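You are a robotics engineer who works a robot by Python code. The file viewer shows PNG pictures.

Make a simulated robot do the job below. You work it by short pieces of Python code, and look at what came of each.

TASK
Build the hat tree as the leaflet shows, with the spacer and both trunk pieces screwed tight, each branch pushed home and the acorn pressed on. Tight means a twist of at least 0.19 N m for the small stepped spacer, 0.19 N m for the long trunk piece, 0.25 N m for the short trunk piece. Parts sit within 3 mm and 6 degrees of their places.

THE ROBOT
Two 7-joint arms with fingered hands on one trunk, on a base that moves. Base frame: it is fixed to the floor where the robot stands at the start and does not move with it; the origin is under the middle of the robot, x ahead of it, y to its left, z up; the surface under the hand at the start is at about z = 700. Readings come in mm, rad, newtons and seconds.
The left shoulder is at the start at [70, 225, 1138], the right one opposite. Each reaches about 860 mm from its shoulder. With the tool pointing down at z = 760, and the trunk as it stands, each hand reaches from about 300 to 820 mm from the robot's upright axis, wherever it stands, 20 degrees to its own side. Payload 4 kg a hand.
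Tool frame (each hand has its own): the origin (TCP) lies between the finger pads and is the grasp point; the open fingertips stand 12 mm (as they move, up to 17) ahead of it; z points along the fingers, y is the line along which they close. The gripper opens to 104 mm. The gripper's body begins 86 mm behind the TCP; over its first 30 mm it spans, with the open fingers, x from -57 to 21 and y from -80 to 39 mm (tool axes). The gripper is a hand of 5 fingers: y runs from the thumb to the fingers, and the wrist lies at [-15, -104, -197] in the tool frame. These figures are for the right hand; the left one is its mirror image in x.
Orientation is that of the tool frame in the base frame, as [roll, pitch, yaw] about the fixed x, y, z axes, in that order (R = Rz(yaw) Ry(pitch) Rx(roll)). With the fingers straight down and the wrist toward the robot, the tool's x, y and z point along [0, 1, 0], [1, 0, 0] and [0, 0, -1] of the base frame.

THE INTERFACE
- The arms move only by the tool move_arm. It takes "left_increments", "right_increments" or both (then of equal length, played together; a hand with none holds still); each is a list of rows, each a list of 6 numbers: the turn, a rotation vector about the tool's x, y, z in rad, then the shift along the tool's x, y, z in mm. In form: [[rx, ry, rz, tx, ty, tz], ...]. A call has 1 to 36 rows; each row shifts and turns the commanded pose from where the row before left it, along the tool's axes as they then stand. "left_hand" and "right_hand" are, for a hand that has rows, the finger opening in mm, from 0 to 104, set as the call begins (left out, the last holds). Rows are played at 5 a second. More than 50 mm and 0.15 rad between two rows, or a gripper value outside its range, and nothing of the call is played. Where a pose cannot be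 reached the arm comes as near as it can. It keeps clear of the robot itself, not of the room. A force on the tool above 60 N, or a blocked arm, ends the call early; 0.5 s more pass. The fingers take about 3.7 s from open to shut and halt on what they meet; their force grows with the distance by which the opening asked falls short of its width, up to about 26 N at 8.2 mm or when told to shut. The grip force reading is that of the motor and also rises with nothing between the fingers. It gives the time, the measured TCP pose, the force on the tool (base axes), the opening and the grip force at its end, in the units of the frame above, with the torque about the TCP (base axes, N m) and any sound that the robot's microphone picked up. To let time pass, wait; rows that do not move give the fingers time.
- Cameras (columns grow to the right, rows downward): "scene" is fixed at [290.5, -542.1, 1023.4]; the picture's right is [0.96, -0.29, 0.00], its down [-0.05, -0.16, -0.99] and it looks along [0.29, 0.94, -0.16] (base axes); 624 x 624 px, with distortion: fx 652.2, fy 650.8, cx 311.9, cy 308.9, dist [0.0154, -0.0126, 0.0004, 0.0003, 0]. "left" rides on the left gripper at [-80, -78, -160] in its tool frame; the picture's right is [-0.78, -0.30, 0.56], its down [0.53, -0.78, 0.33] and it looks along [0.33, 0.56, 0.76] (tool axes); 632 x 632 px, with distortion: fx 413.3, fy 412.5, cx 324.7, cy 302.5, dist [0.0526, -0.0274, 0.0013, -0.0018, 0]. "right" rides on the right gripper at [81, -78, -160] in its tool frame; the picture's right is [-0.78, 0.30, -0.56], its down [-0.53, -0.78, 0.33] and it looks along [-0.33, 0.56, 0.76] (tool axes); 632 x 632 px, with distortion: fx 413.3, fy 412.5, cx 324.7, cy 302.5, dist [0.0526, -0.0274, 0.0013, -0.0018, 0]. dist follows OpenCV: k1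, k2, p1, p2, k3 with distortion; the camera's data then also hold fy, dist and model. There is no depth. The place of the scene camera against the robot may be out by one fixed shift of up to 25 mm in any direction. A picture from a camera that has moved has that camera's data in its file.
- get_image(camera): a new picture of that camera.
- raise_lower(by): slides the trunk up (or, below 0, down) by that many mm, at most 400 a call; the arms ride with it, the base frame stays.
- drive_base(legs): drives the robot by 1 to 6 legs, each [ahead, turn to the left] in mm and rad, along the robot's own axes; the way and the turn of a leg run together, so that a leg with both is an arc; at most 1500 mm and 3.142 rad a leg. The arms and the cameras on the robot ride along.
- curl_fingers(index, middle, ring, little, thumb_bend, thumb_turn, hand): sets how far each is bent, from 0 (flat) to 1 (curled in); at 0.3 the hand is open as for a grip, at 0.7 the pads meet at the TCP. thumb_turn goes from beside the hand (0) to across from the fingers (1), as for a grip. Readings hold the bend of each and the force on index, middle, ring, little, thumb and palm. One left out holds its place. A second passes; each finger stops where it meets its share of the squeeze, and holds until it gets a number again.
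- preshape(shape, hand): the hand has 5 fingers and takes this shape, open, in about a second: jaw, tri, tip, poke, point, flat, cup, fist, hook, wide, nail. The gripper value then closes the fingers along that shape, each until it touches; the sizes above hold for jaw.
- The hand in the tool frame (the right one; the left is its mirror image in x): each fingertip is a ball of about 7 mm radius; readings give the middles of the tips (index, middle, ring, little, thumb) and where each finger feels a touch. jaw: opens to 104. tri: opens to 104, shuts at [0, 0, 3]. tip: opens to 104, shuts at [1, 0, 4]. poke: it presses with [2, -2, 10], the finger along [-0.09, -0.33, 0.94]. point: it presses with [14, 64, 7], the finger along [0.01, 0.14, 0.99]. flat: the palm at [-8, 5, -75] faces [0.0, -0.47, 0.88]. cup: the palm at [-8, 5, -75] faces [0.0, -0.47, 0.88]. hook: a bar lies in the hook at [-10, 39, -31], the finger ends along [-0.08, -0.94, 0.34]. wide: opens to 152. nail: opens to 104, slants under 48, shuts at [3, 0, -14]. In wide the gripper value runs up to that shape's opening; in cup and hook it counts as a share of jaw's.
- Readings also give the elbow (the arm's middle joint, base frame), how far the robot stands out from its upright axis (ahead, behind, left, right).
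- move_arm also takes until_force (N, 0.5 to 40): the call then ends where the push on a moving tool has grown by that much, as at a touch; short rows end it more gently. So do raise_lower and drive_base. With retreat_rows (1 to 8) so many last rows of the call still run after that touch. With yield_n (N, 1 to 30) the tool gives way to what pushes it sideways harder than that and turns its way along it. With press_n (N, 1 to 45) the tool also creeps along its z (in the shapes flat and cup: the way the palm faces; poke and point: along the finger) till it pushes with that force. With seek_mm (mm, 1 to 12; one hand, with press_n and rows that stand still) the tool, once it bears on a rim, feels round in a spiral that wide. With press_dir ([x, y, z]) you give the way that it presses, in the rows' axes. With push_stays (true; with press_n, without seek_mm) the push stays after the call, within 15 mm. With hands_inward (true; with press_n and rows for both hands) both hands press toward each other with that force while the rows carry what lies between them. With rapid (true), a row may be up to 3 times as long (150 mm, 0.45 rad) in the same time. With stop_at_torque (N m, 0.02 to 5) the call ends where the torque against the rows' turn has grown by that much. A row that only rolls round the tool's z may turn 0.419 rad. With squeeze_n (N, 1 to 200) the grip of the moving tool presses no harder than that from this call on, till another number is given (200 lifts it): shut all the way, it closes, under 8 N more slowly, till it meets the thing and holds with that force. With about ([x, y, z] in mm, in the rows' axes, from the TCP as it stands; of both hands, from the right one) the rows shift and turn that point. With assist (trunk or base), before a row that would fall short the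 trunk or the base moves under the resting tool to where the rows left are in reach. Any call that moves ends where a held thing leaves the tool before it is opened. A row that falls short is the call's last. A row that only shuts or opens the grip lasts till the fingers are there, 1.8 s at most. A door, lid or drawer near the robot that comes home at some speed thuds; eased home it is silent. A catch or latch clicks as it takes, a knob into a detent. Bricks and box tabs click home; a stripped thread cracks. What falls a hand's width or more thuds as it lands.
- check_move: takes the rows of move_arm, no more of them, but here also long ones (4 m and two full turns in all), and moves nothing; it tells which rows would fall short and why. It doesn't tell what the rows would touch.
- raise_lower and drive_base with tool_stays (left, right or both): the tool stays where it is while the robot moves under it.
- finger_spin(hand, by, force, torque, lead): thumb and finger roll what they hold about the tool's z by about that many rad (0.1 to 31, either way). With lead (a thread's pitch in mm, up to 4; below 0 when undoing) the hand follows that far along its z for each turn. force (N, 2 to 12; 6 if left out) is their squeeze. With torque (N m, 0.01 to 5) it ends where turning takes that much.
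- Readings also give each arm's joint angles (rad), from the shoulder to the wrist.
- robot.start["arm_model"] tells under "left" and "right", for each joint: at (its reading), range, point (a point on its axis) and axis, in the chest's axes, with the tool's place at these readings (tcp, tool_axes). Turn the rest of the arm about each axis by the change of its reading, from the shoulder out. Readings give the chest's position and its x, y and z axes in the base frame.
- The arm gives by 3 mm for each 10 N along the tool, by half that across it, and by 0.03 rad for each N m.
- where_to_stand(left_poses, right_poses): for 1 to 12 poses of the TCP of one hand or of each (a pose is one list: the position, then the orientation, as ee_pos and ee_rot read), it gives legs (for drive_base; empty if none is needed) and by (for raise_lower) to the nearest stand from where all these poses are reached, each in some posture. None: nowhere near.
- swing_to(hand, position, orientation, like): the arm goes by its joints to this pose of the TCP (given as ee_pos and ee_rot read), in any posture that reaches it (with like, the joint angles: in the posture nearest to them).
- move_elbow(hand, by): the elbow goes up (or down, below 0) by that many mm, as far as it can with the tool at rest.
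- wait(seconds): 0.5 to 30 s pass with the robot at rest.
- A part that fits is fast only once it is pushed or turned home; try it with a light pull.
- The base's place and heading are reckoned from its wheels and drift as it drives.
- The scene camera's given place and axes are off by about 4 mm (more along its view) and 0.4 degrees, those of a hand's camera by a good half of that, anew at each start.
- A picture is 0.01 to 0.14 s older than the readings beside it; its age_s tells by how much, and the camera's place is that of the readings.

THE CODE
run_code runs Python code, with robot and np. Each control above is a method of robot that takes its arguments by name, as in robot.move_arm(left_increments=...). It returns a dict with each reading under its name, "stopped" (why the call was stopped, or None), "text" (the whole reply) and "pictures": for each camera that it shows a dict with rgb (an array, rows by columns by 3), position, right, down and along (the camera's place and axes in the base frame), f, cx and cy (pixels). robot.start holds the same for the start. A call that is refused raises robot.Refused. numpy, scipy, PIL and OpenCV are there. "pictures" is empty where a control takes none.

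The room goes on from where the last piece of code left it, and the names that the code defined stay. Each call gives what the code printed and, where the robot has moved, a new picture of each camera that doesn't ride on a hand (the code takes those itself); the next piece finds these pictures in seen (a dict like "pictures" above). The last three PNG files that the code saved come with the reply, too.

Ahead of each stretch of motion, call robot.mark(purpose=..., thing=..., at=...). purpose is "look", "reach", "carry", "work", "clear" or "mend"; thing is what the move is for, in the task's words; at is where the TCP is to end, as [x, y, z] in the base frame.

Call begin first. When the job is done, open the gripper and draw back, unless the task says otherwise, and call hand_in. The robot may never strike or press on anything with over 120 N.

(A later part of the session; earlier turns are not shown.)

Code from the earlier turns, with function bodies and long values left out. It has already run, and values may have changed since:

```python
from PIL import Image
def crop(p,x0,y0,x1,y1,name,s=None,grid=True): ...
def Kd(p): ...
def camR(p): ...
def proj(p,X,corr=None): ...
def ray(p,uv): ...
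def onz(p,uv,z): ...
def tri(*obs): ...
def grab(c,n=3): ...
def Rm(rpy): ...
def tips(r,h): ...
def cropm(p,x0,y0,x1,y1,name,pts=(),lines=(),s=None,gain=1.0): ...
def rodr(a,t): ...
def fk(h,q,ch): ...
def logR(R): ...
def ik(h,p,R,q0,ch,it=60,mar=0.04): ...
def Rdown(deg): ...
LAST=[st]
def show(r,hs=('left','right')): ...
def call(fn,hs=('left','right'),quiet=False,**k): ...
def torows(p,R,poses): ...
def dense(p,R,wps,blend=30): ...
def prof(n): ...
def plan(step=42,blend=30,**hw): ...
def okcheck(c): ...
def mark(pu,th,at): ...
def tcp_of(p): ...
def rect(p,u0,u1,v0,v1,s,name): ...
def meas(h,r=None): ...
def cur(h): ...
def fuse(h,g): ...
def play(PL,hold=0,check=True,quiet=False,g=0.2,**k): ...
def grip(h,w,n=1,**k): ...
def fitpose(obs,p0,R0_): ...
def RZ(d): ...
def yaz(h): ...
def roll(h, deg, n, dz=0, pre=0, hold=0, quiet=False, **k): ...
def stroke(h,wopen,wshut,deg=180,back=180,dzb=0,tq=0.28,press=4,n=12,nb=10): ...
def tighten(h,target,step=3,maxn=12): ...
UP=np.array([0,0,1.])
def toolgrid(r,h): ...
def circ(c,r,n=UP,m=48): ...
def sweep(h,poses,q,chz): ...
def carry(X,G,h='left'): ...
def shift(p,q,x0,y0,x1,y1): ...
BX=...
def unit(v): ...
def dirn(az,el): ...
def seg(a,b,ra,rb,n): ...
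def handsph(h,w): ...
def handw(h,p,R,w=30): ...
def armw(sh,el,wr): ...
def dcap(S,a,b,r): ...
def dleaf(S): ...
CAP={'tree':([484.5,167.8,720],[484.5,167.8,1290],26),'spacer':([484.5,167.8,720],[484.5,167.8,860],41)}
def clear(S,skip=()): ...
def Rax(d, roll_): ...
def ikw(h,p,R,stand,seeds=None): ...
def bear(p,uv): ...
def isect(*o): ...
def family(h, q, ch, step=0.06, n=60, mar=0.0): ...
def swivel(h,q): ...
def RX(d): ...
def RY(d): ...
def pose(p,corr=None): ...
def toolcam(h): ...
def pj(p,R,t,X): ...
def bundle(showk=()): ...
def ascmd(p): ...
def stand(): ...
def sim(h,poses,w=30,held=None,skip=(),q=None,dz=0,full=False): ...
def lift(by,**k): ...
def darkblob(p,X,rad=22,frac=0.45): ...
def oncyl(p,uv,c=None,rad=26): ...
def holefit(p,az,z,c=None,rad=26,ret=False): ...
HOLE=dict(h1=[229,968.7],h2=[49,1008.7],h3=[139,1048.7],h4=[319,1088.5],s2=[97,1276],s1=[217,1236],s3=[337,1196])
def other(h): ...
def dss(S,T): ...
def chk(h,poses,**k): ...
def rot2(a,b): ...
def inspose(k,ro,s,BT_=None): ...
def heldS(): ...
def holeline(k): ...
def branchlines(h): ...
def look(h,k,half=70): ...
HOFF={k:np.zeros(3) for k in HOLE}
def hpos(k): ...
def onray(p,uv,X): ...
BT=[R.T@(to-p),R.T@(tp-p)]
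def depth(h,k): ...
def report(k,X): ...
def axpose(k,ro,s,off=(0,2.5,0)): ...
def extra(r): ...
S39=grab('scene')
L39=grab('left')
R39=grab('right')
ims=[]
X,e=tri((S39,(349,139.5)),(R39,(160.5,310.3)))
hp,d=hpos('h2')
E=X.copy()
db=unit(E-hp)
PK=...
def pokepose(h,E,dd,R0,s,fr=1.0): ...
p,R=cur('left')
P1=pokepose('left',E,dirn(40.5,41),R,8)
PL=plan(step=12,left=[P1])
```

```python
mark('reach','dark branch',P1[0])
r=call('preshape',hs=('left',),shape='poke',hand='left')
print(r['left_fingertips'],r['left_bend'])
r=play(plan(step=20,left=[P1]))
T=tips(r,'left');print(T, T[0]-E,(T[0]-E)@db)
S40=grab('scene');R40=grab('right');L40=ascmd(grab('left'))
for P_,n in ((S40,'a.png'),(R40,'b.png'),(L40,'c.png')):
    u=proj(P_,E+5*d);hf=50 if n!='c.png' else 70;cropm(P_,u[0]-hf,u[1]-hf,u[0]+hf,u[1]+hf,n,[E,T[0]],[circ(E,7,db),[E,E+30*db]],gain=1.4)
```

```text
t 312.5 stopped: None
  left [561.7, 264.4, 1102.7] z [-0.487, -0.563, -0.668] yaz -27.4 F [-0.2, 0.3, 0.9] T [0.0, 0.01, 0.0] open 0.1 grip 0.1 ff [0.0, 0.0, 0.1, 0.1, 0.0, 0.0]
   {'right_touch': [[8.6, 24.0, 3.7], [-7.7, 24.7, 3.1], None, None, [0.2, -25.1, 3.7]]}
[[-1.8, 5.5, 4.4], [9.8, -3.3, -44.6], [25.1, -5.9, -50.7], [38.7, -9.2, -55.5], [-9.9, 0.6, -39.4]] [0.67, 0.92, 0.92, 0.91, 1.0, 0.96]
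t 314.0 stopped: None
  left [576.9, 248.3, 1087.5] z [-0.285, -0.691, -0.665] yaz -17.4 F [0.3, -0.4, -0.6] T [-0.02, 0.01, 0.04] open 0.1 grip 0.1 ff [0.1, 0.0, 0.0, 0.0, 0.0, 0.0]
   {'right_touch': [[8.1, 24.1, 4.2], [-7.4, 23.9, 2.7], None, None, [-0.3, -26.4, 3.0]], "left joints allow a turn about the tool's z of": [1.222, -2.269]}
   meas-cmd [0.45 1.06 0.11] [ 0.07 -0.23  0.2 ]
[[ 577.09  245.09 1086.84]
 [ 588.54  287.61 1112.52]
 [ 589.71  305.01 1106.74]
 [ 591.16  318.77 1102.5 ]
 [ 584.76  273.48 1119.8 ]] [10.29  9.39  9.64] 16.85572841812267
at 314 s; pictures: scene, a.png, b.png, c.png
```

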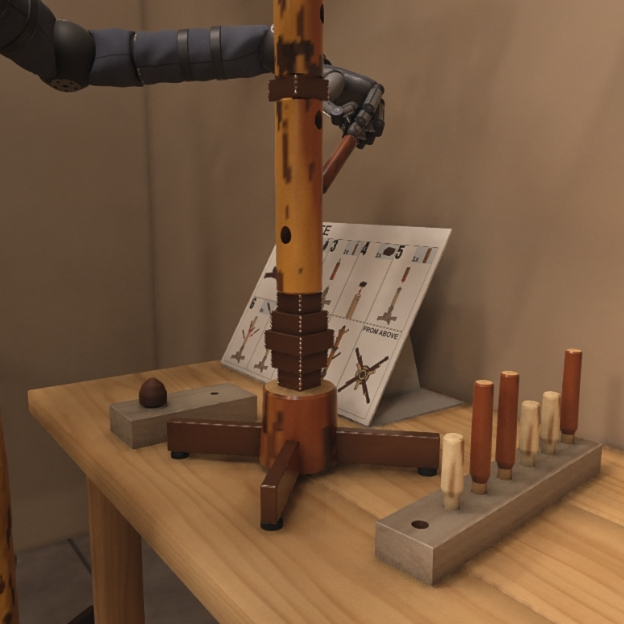

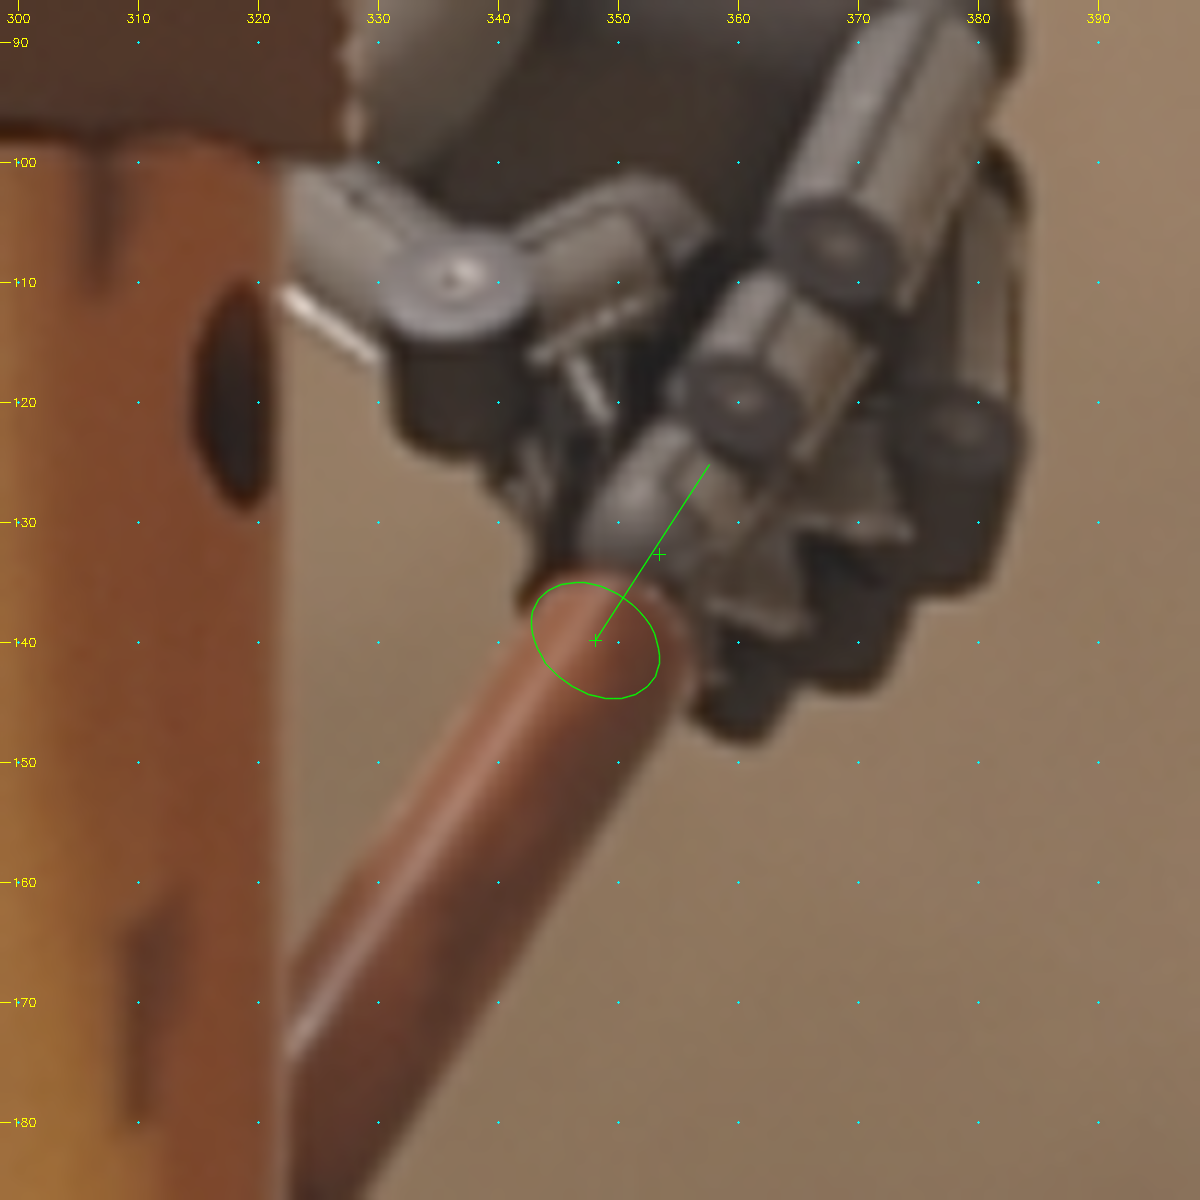

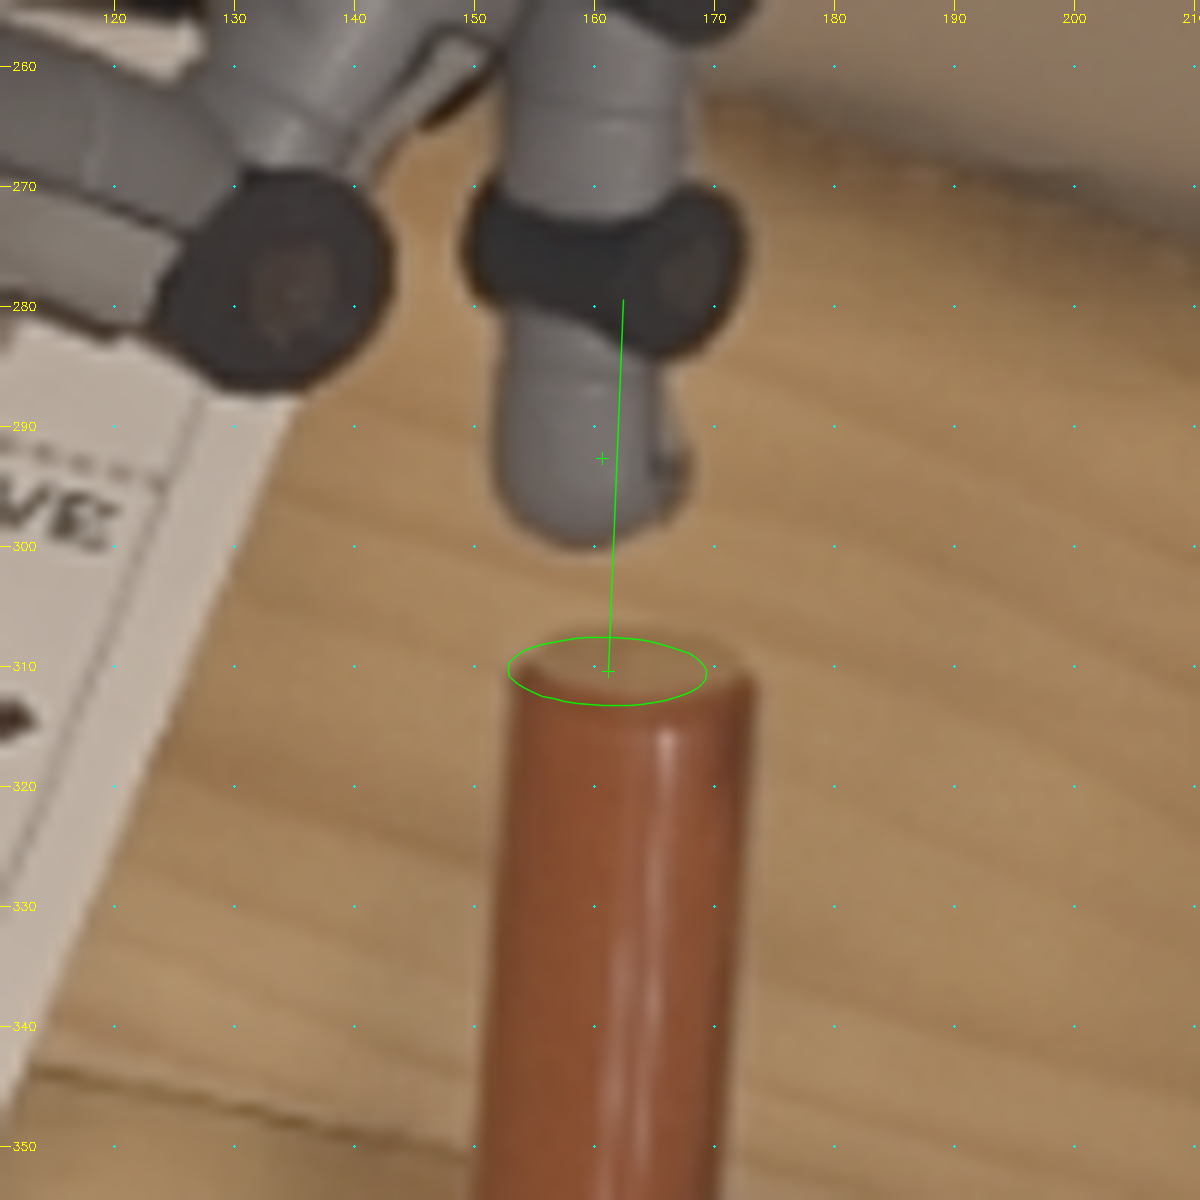

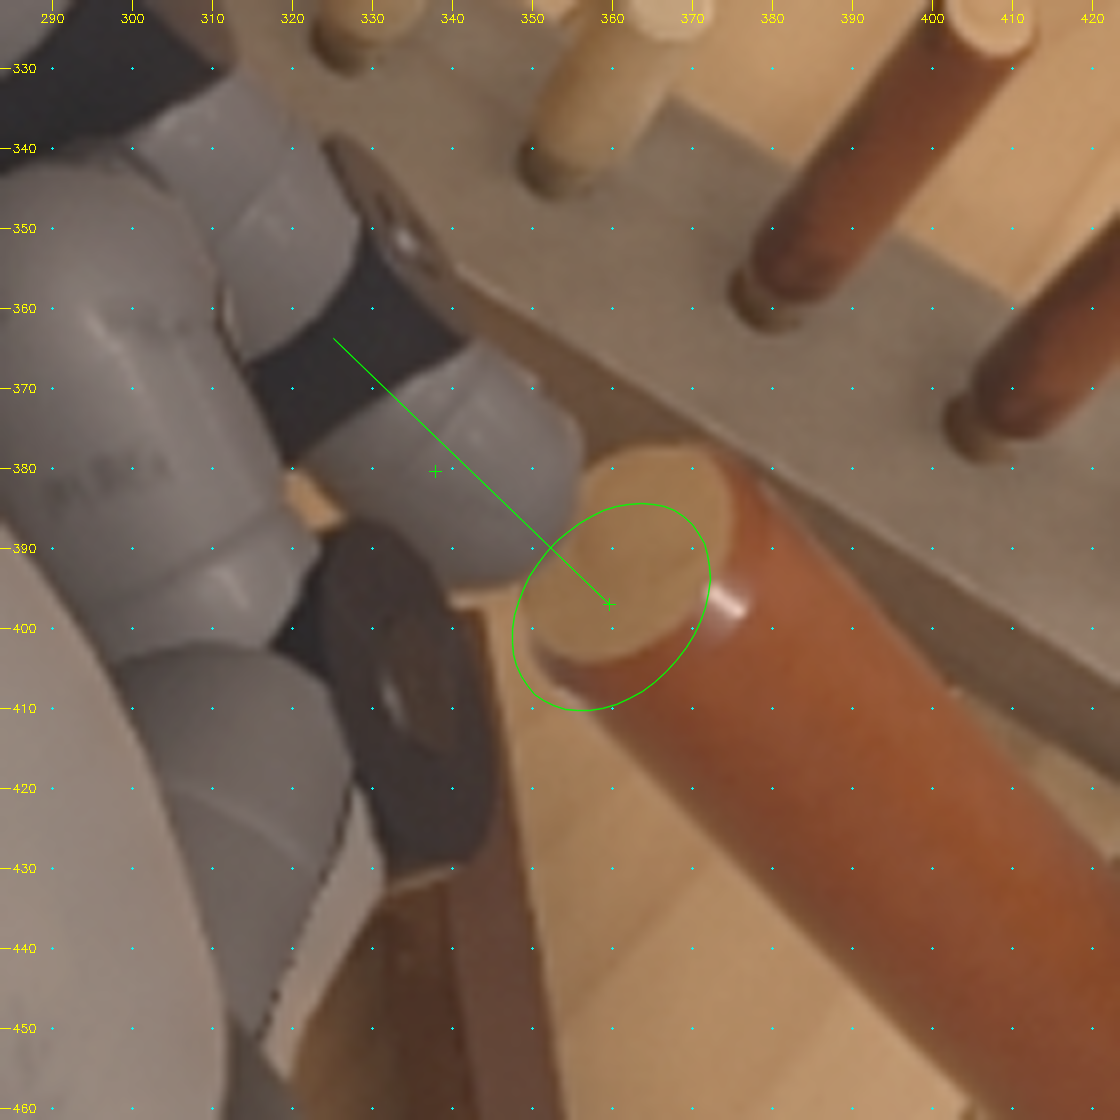

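```python
show(LAST[0],('right',))
holefit(S40,*HOLE['h1']);print({k:shift(S39,S40,*BX[k]) for k in BX})
E2,e=tri((S40,(348.8,140)),(R40,(162.7,309.7)),(L40,(362.4,390.5)));print(E2,e);report('h2',E2)
F2,e=tri((S40,(353,131)),(R40,(159.3,293)),(L40,(342,381.5)));print(F2,e);v=F2-E2;print(v-(v@db)*db,v@db)
p,R=cur('left');print('finger in tool',R.T@(F2-p))
print(shift(R39,R40,20,260,110,350))
```

```text
t 314.0 stopped: None
  right [484.2, 166.3, 1297.6] z [-0.002, 0.001, -1.0] yaz 1.2 F [0.9, -1.3, 1.1] T [0.03, -0.06, 0.34] open 38.7 grip 25.1 ff [13.3, 10.7, 0.1, 0.0, 24.3, 0.0]
   {'right_touch': [[8.1, 24.1, 4.2], [-7.4, 23.9, 2.7], None, None, [-0.3, -26.4, 3.0]], "left joints allow a turn about the tool's z of": [1.222, -2.269]}
az 219.6 z 968.7 w 13.8 h 18.8 el 42.8
{'foot': (array([-0.  , -0.01]), 0.999), 'footL': (array([-0.01,  0.01]), 0.999), 'hub': (array([ 0.02, -0.  ]), 0.999), 'spedge': (array([-1.02, -0.16]), 0.978), 'hole': (array([-0.61, -0.04]), 0.996), 'collar': (array([-0.39,  0.08]), 0.907), 'shortpat': (array([-0.52,  0.04]), 0.998)}
[ 568.28  233.64 1078.23] [[1.0, -1.1], [1.6, 0.3], [-0.6, 1.3]]
h2 len 106.8 el 40.6 az 38.1 radial 107.0
[ 575.29  244.98 1089.1 ] [[-0.9, -0.3], [1.0, 0.3], [-0.5, 0.1]]
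[-2.76  3.16  0.11] 16.677734973053095
finger in tool [-3.04 -0.62  0.95]
(array([-0.2 , -0.21]), 0.821)
at 314 s; pictures: none, as the robot has not moved
```

```python
E=E2.copy();db=dirn(38.8,41)
p,R=cur('left');lat=v-(v@db)*db
Rn=rot2(R@PK['left'][1],-db)@R
P2=(p-0.9*lat-6*db,Rn)
pr,Rr=cur('right')
mark('reach','dark branch',P2[0])
r=play(plan(step=5,left=[P2],right=[(pr,Rr@RZ(-2.5))]),hold=1)
S41=grab('scene');R41=grab('right');L41=ascmd(grab('left'))
holefit(S41,*HOLE['h1']);print({k:shift(S40,S41,*BX[k]) for k in BX})
T=tips(r,'left')
for P_,n in ((S41,'a.png'),(R41,'b.png'),(L41,'c.png')):
    u=proj(P_,E+5*d);hf=35 if n!='c.png' else 60;cropm(P_,u[0]-hf,u[1]-hf,u[0]+hf,u[1]+hf,n,[E,T[0]],[[E-30*db,E+30*db]],gain=1.4,s=int(400/hf))
```

```text
t 315.0 stopped: None
  left [575.9, 241.7, 1083.5] z [-0.304, -0.677, -0.67] yaz -18.5 F [1.0, -0.6, -0.2] T [-0.03, -0.02, 0.0] open 0.1 grip 0.1 ff [0.1, 0.0, 0.0, 0.1, 0.0, 0.0]
  right [484.3, 166.1, 1297.6] z [0.004, 0.001, -1.0] yaz 3.1 F [1.2, -3.1, 0.8] T [0.04, -0.06, 0.28] open 38.7 grip 25.6 ff [13.3, 10.8, 0.0, 0.0, 24.1, 0.0]
   {'right_touch': [[7.9, 25.0, 4.0], [-8.2, 22.8, 3.5], None, None, [0.5, -26.0, 3.8]], "left joints allow a turn about the tool's z of": [1.222, -2.269], "right joints allow a turn about the tool's z of": [1.396, -3.316]}
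   meas-cmd [ 0.41  0.22 -0.  ] [ 0.09 -0.28  0.03]
   meas-cmd [-1.   0.2  0.9] [-0.09 -0.28 -0.56]
az 219.5 z 968.7 w 13.7 h 18.8 el 42.9
{'foot': (array([0., 0.]), 0.999), 'footL': (array([-0., -0.]), 0.999), 'hub': (array([-0.,  0.]), 0.999), 'spedge': (array([0.  , 0.01]), 0.994), 'hole': (array([-0.05, -0.01]), 1.0), 'collar': (array([-0.03,  0.06]), 0.945), 'shortpat': (array([-0.04,  0.07]), 0.999)}
at 315 s; pictures: scene, a.png, b.png, c.png
```

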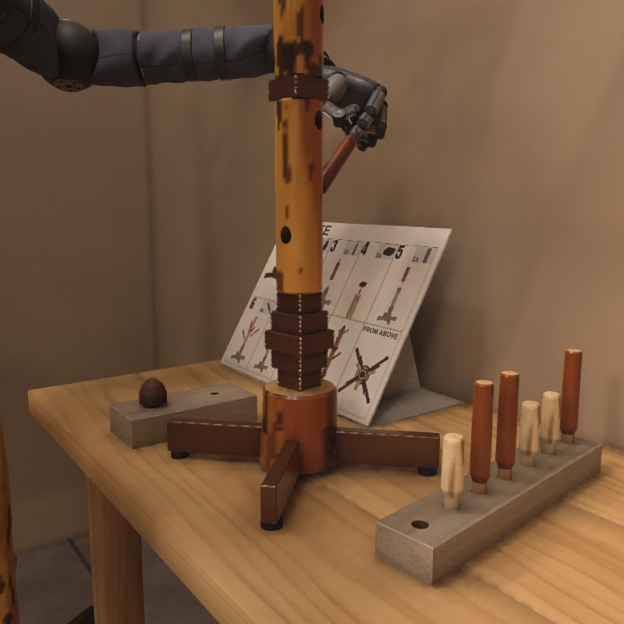

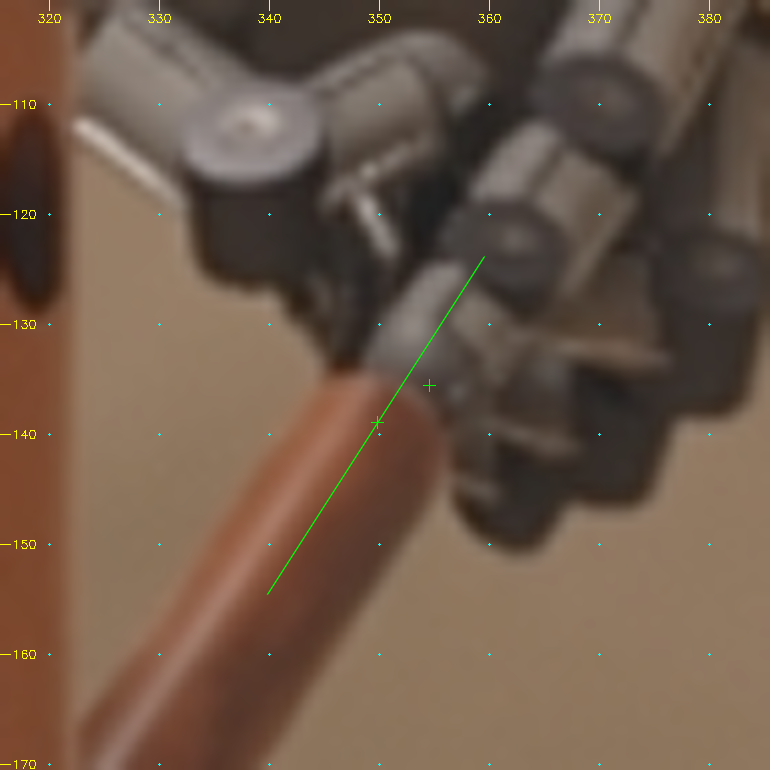

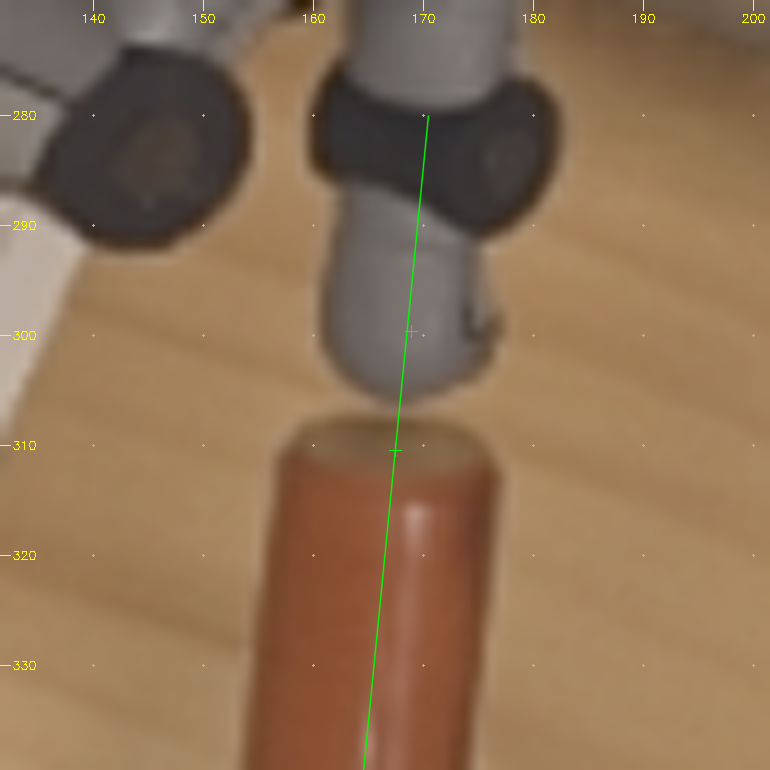

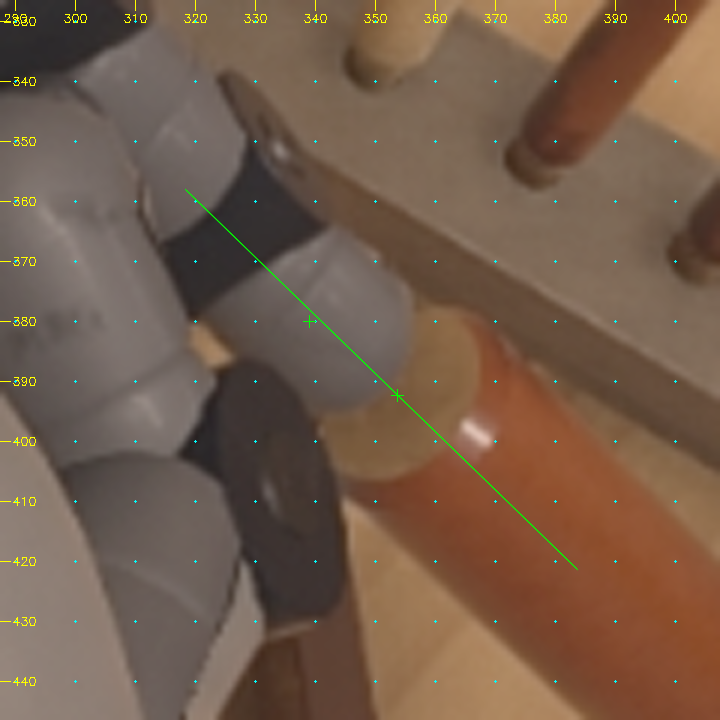

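```python
def Fm(r,h): return np.array(r.get(h+'_mean force',r[h+'_wrist_force']),float)
def snd(r): return [l for l in r['text'].split('\n') if any(w in l for w in ('sound','click','heard','crack'))]
mark('work','dark branch',P2[0]-5*db)
F0=np.array([0.4,-0.3,-0.1]);tg=unit(np.cross(UP,db));Fprev=0
for i,stp in enumerate([6,2.5,2.5,2.5]):
    p,R=cur('left');pr,Rr=cur('right')
    corr=0 if i==0 else 0.25*Fl
    r=play({'left':[(p-stp*db+corr,R)],'right':[(pr,Rr@RZ(-4 if i==0 else 0))]},hold=2,check=False,quiet=True,g=0)
    F=Fm(r,'left')-F0;Fa=F@db;Fl=F-Fa*db;T=tips(r,'left')[0]-E
    print('Fa %.1f'%Fa,'tang %.1f'%(Fl@tg),'lat',Fl,'tip s %.1f'%(T@db),T-(T@db)*db,r['left_fingertips'][0],r['left_finger forces'][0],r.get('left_touch'),'R',Fm(r,'right'),r['right_wrist_torque'][2],r['stopped'],snd(r))
    if r['stopped'] or np.linalg.norm(Fl)>3 or Fa<Fprev-1: break
    Fprev=Fa
S42=grab('scene');R42=grab('right');L42=ascmd(grab('left'))
holefit(S42,*HOLE['h1']);print({k:shift(S41,S42,*BX[k]) for k in BX})
T=tips(r,'left')
for P_,n in ((S42,'a.png'),(R42,'b.png'),(L42,'c.png')):
    u=proj(P_,E+5*d);hf=35 if n!='c.png' else 60;cropm(P_,u[0]-hf,u[1]-hf,u[0]+hf,u[1]+hf,n,[E,T[0]],[[E-30*db,E+30*db]],gain=1.4,s=int(400/hf))
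```

```text
Fa 3.0 tang 0.4 lat [-0.24  0.3  -0.  ] tip s 4.3 [ 0.7  -0.98  0.08] [-2.5, 0.6, 3.3] 3.6 [[-3.9, 1.8, 11.1], None, None, None, None] R [ 1.18 -5.03  0.16] 0.1 None []
Fa 6.9 tang 0.2 lat [-0.43 -0.08  0.44] tip s 4.2 [ 0.72 -1.41  0.37] [-2.8, 0.9, 3.0] 6.6 [[-2.2, 3.0, 9.5], None, None, None, None] R [ 0.82 -4.7   0.18] -0.05 None []
Fa 10.3 tang 0.3 lat [-0.84 -0.29  0.96] tip s 5.1 [ 0.1  -0.93  0.59] [-2.8, 0.9, 3.0] 10.2 [[-2.9, 3.5, 9.9], None, None, None, None] R [ 0.71 -4.6   0.19] -0.07 None []
Fa 14.4 tang 0.1 lat [-0.58 -0.36  0.78] tip s 4.9 [-0.05 -0.83  0.64] [-2.8, 0.9, 3.0] 14.5 [[-2.0, 3.7, 10.1], None, None, None, None] R [ 0.26 -5.29  0.09] -0.09 None []
az 219.3 z 968.6 w 13.7 h 18.8 el 42.9
{'foot': (array([-0.01,  0.01]), 0.999), 'footL': (array([0.01, 0.  ]), 0.999), 'hub': (array([-0.,  0.]), 0.999), 'spedge': (array([-0.01,  0.06]), 0.988), 'hole': (array([-0.06,  0.04]), 0.999), 'collar': (array([-0.13,  0.17]), 0.95), 'shortpat': (array([0.17, 0.04]), 0.999)}
at 318 s; pictures: scene, a.png, b.png, c.png
```

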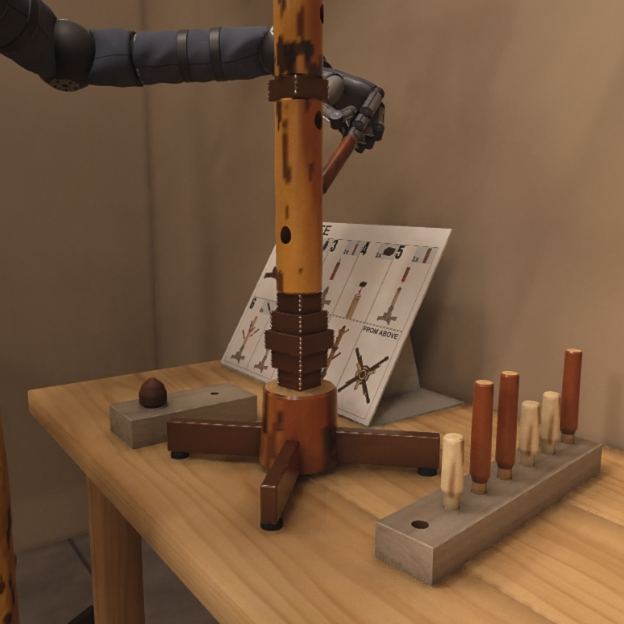

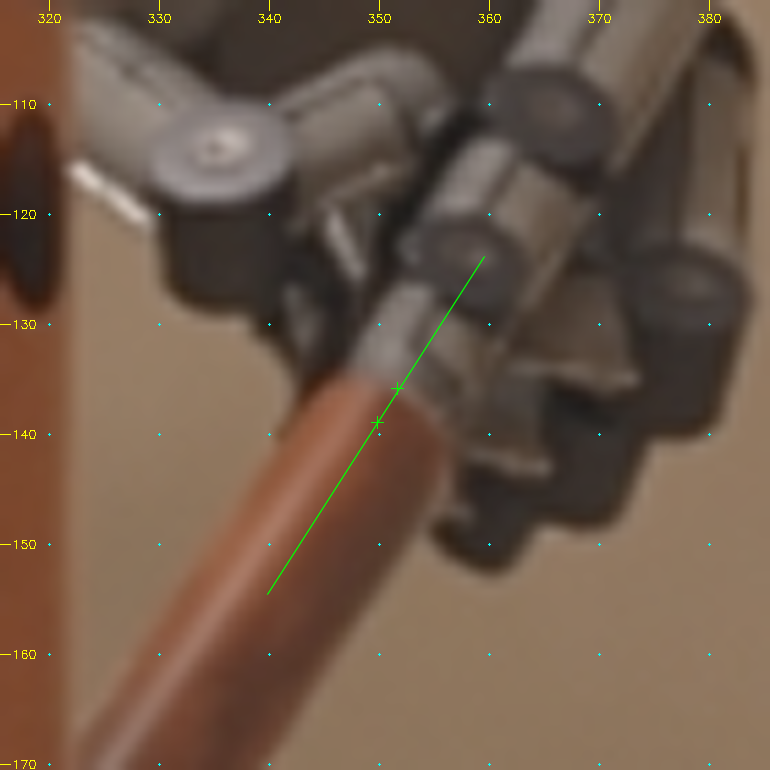

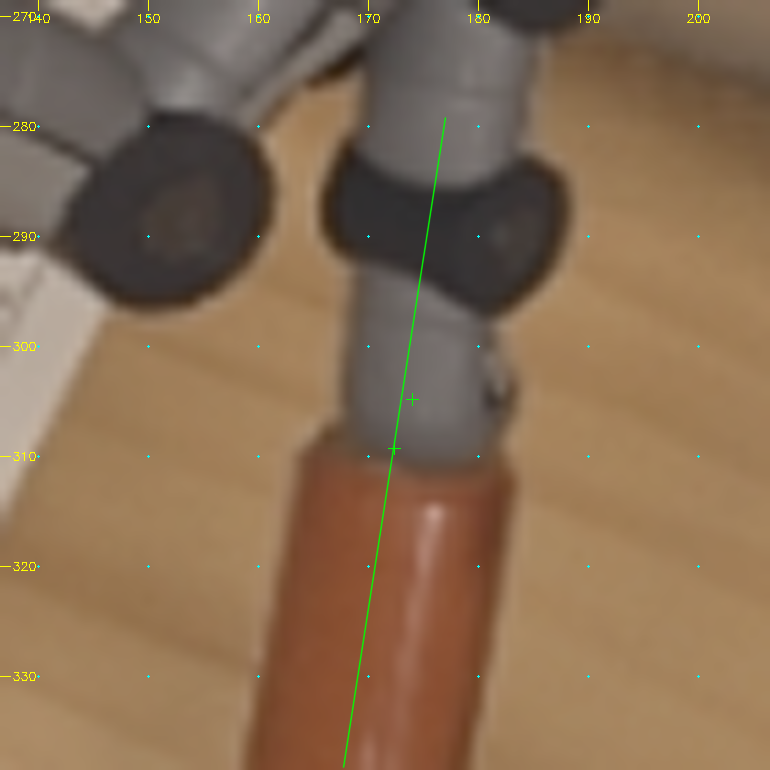

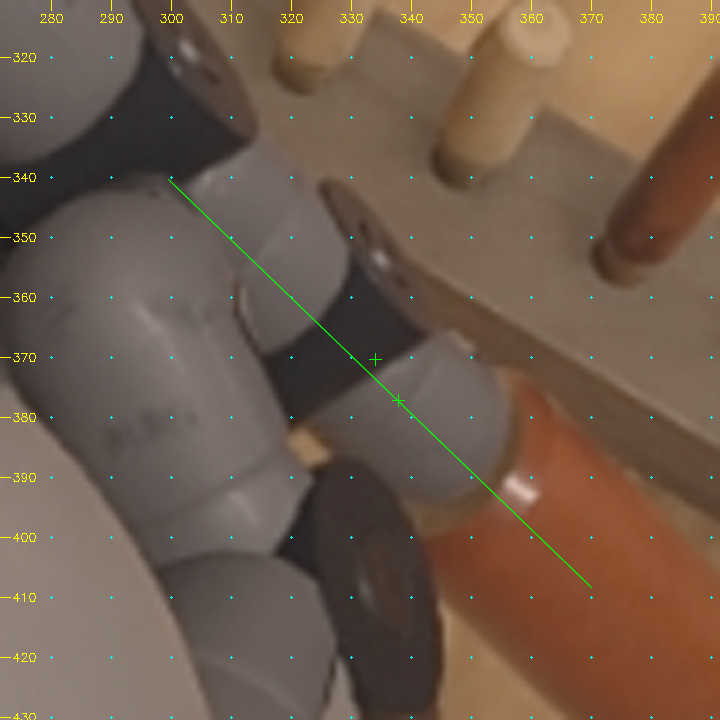

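```python
SS=[]
for i,stp in enumerate([3.5,3.5,3.5,3.5]):
    p,R=cur('left');pr,Rr=cur('right')
    r=play({'left':[(p-stp*db+0.25*Fl,R)],'right':[(pr+([0,-1.0,0] if i==0 else 0),Rr@RZ(2 if i==0 else 0))]},hold=2,check=False,quiet=True,g=0)
    F=Fm(r,'left')-F0;Fa=F@db;Fl=F-Fa*db;T=tips(r,'left')[0]-E
    print('Fa %.1f'%Fa,'tang %.1f'%(Fl@tg),'lat',Fl,'tip s %.1f'%(T@db),T-(T@db)*db,r['left_fingertips'][0],r['left_finger forces'][0],r.get('left_touch'),'R',Fm(r,'right'),r['right_wrist_torque'][2],r['stopped'],snd(r))
    if r['stopped'] or np.linalg.norm(Fl)>3 or Fa<Fprev-1: break
    Fprev=Fa
S43=grab('scene');R43=grab('right');L43=grab('left')
holefit(S43,*HOLE['h1']);print({k:shift(S41,S43,*BX[k]) for k in BX})
T=tips(r,'left')
for P_,n in ((S43,'a.png'),(R43,'b.png'),(L43,'c.png')):
    u=proj(P_,E+5*d);hf=35 if n!='c.png' else 60;cropm(P_,u[0]-hf,u[1]-hf,u[0]+hf,u[1]+hf,n,[E,T[0]],[[E-30*db,E+30*db]],gain=1.4,s=int(400/hf))
```

```text
Fa 20.0 tang 0.3 lat [-1.12 -0.57  1.41] tip s 5.5 [-0.47 -0.61  0.86] [-2.8, 0.9, 3.0] 19.8 [[-2.0, 3.5, 10.5], None, None, None, None] R [-0.19 -4.46  1.32] -0.1 None []
Fa 25.6 tang -0.2 lat [-0.33 -0.56  0.7 ] tip s 5.9 [ 1.04 -1.55  0.19] [-2.7, 2.7, 3.7] 25.1 [[-2.8, 4.0, 11.6], None, None, None, None] R [-1.57 -5.74  1.5 ] -0.12 None []
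Fa 29.4 tang -0.4 lat [-0.14 -0.67  0.61] tip s 5.2 [-0.57 -0.62  0.96] [-2.9, 0.5, 3.0] 29.5 [[-1.7, 4.5, 10.3], None, None, None, None] R [-1.55 -6.29  1.88] -0.12 None []
Fa 34.4 tang -0.1 lat [-0.57 -0.62  0.96] tip s 4.7 [ 0.56 -0.91  0.15] [-2.0, 2.1, 3.8] 34.5 [[-0.9, 5.0, 10.2], None, None, None, None] R [-1.91 -6.69  1.5 ] -0.12 None []
az 219.2 z 968.6 w 13.8 h 18.7 el 42.7
{'foot': (array([-0.05,  0.02]), 0.999), 'footL': (array([-0.  ,  0.01]), 0.999), 'hub': (array([-0.  ,  0.01]), 0.999), 'spedge': (array([-0.05,  0.05]), 0.983), 'hole': (array([-0.13,  0.07]), 0.999), 'collar': (array([-0.16,  0.2 ]), 0.897), 'shortpat': (array([0.07, 0.01]), 0.999)}
at 322 s; pictures: scene, a.png, b.png, c.png
```

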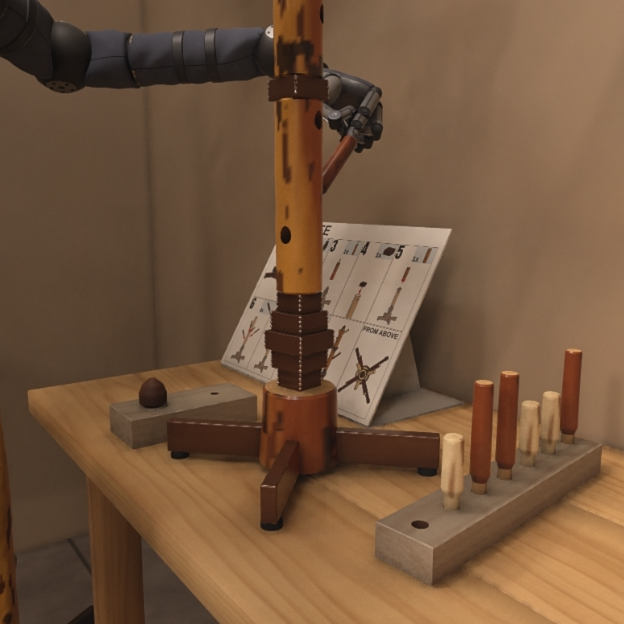

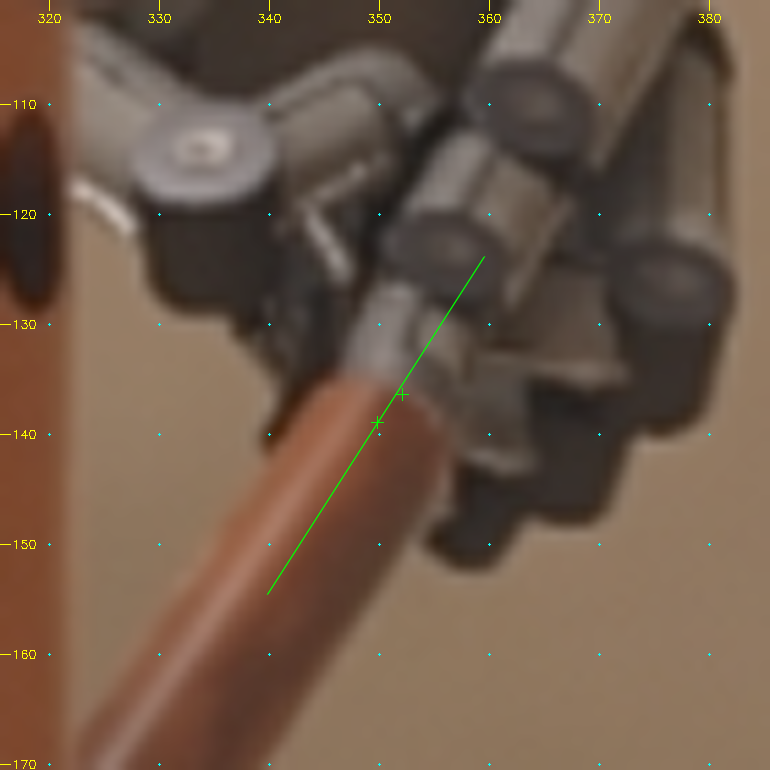

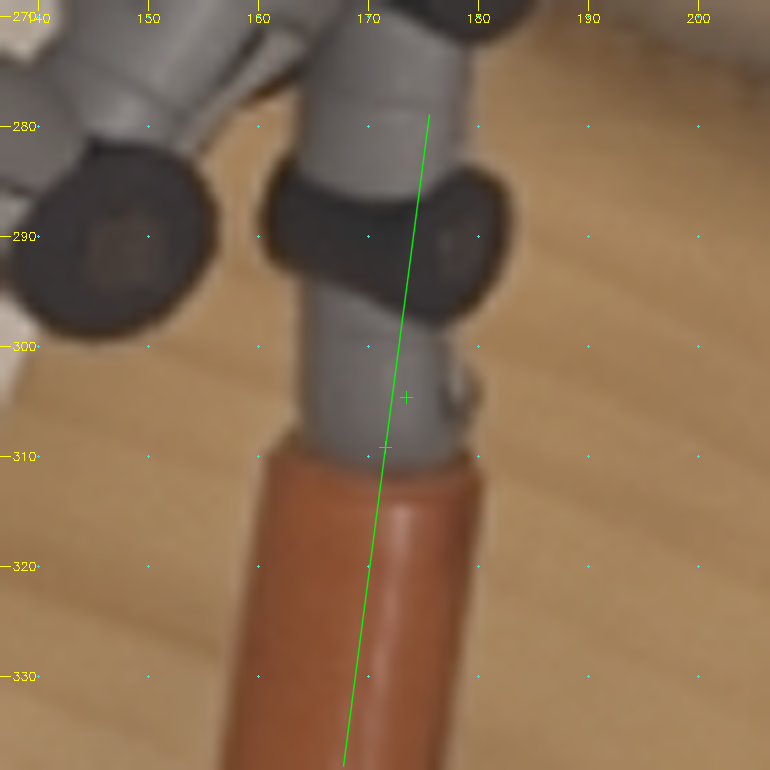

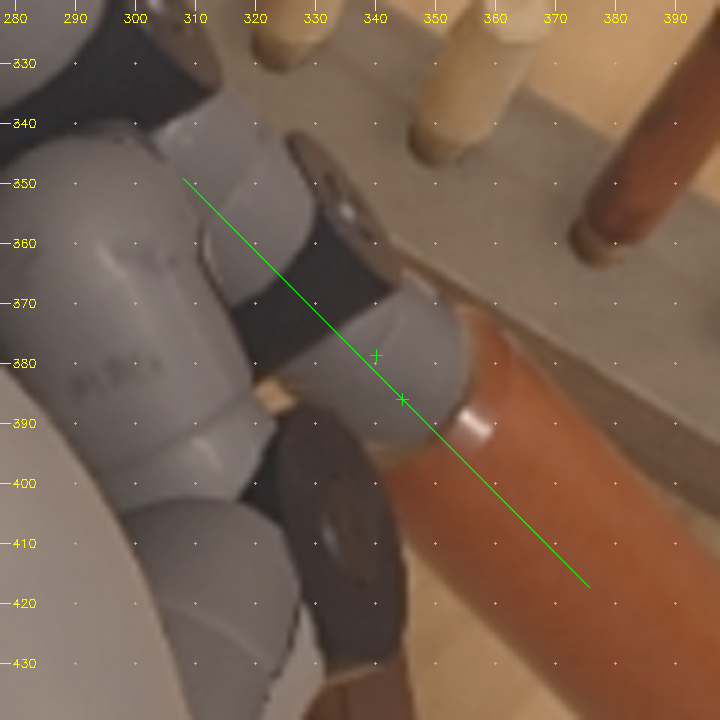

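```python
def setaz(a1):
    for k,o in (('h1',0),('h2',-180),('h3',-90),('h4',90)): HOLE[k][0]=a1+o
setaz(219.3);hp,d=hpos('h2');print(BT,unit(BT[0]-BT[1]),np.linalg.norm(BT[0]-BT[1]))
p,R=cur('left');pr,Rr=cur('right')
Rg=Rax(db,160);Rg=rot2(Rg@(BT[0]-BT[1]),db)@Rg;G=(E-Rg@BT[0],Rg);print(G[0])
A1=(G[0]+58*db,Rg)
mark('clear','dark branch',A1[0])
PL=plan(step=20,blend=8,left=[(p+34*db,R),A1],right=[(pr+[0,-1.5,0],Rr@RZ(2.5))]);chk('left',PL['left'],w=104)
r=play(PL)
r=call('preshape',hs=('left',),shape='tri',hand='left')
S44=grab('scene');R44=grab('right');L44=ascmd(grab('left'))
holefit(S44,*HOLE['h1']);print({k:shift(S41,S44,*BX[k]) for k in BX})
for P_,n in ((S44,'a.png'),(R44,'b.png'),(L44,'c.png')):
    u=proj(P_,E-30*d);hf=50 if n!='c.png' else 70;cropm(P_,u[0]-hf,u[1]-hf,u[0]+hf,u[1]+hf,n,[E],[[E-100*db,E+30*db]],gain=1.4,s=int(450/hf))
```

```text
[array([ -2.05,   4.16, -27.81]), array([ -7.05,  -1.48, 104.96])] [ 0.04  0.04 -1.  ] 132.9799088970584
[ 550.44  224.25 1058.52]
left 9 rows: err 0.0 margin 0.57 hand (51, 'tree') arm (124, 'wall') held (999, '') elbow [ 306.  451. 1236.] sw 76 [ 1.39  0.4  -1.31  0.95  2.11 -1.44 -0.13]
  other arm 113
   every row is in reach
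t 324.4 stopped: None
  left [585.2, 252.5, 1097.2] z [-0.546, -0.472, -0.692] yaz -36.0 F [-0.2, -0.2, 0.1] T [0.02, -0.01, 0.01] open 0.1 grip 0.0 ff [0.0, 0.1, 0.0, 0.1, 0.0, 0.0]
  right [485.3, 165.3, 1295.8] z [0.006, 0.0, -1.0] yaz 3.0 F [1.7, 1.8, 1.5] T [0.02, -0.03, 0.11] open 38.7 grip 24.0 ff [12.1, 11.4, 0.1, 0.0, 22.0, 0.1]
   {'right_touch': [[9.0, 24.4, 3.7], [-8.4, 23.6, 4.7], None, None, [0.4, -25.8, 3.1]], "left joints allow a turn about the tool's z of": [0.524, -1.92], "right joints allow a turn about the tool's z of": [1.571, -3.491]}
   meas-cmd [0.65 0.82 0.63] [0.02 0.06 0.  ]
   meas-cmd [ 0.2   1.86 -1.08] [-0.12 -0.34 -0.06]
t 325.3 stopped: None
  left [585.3, 252.7, 1097.0] z [-0.546, -0.472, -0.692] yaz -36.0 F [-0.2, -0.3, -0.6] T [0.02, 0.0, 0.0] open 97.4 grip 0.1 ff [0.0, 0.0, 0.0, 0.0, 0.1, 0.0]
   {'right_touch': [[9.7, 23.9, 3.6], [-7.2, 22.4, 4.0], None, None, [0.4, -25.4, 3.1]]}
az 219.4 z 968.6 w 13.8 h 18.8 el 42.9
{'foot': (array([-0.05,  0.01]), 0.999), 'footL': (array([-0.01, -0.  ]), 0.999), 'hub': (array([-0.  ,  0.02]), 0.999), 'spedge': (array([-0.05,  0.11]), 0.979), 'hole': (array([-0.06,  0.07]), 0.999), 'collar': (array([-0.15, -0.04]), 0.932), 'shortpat': (array([ 0.13, -0.11]), 0.999)}
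at 332 s; pictures: scene, a.png, b.png, c.png
```

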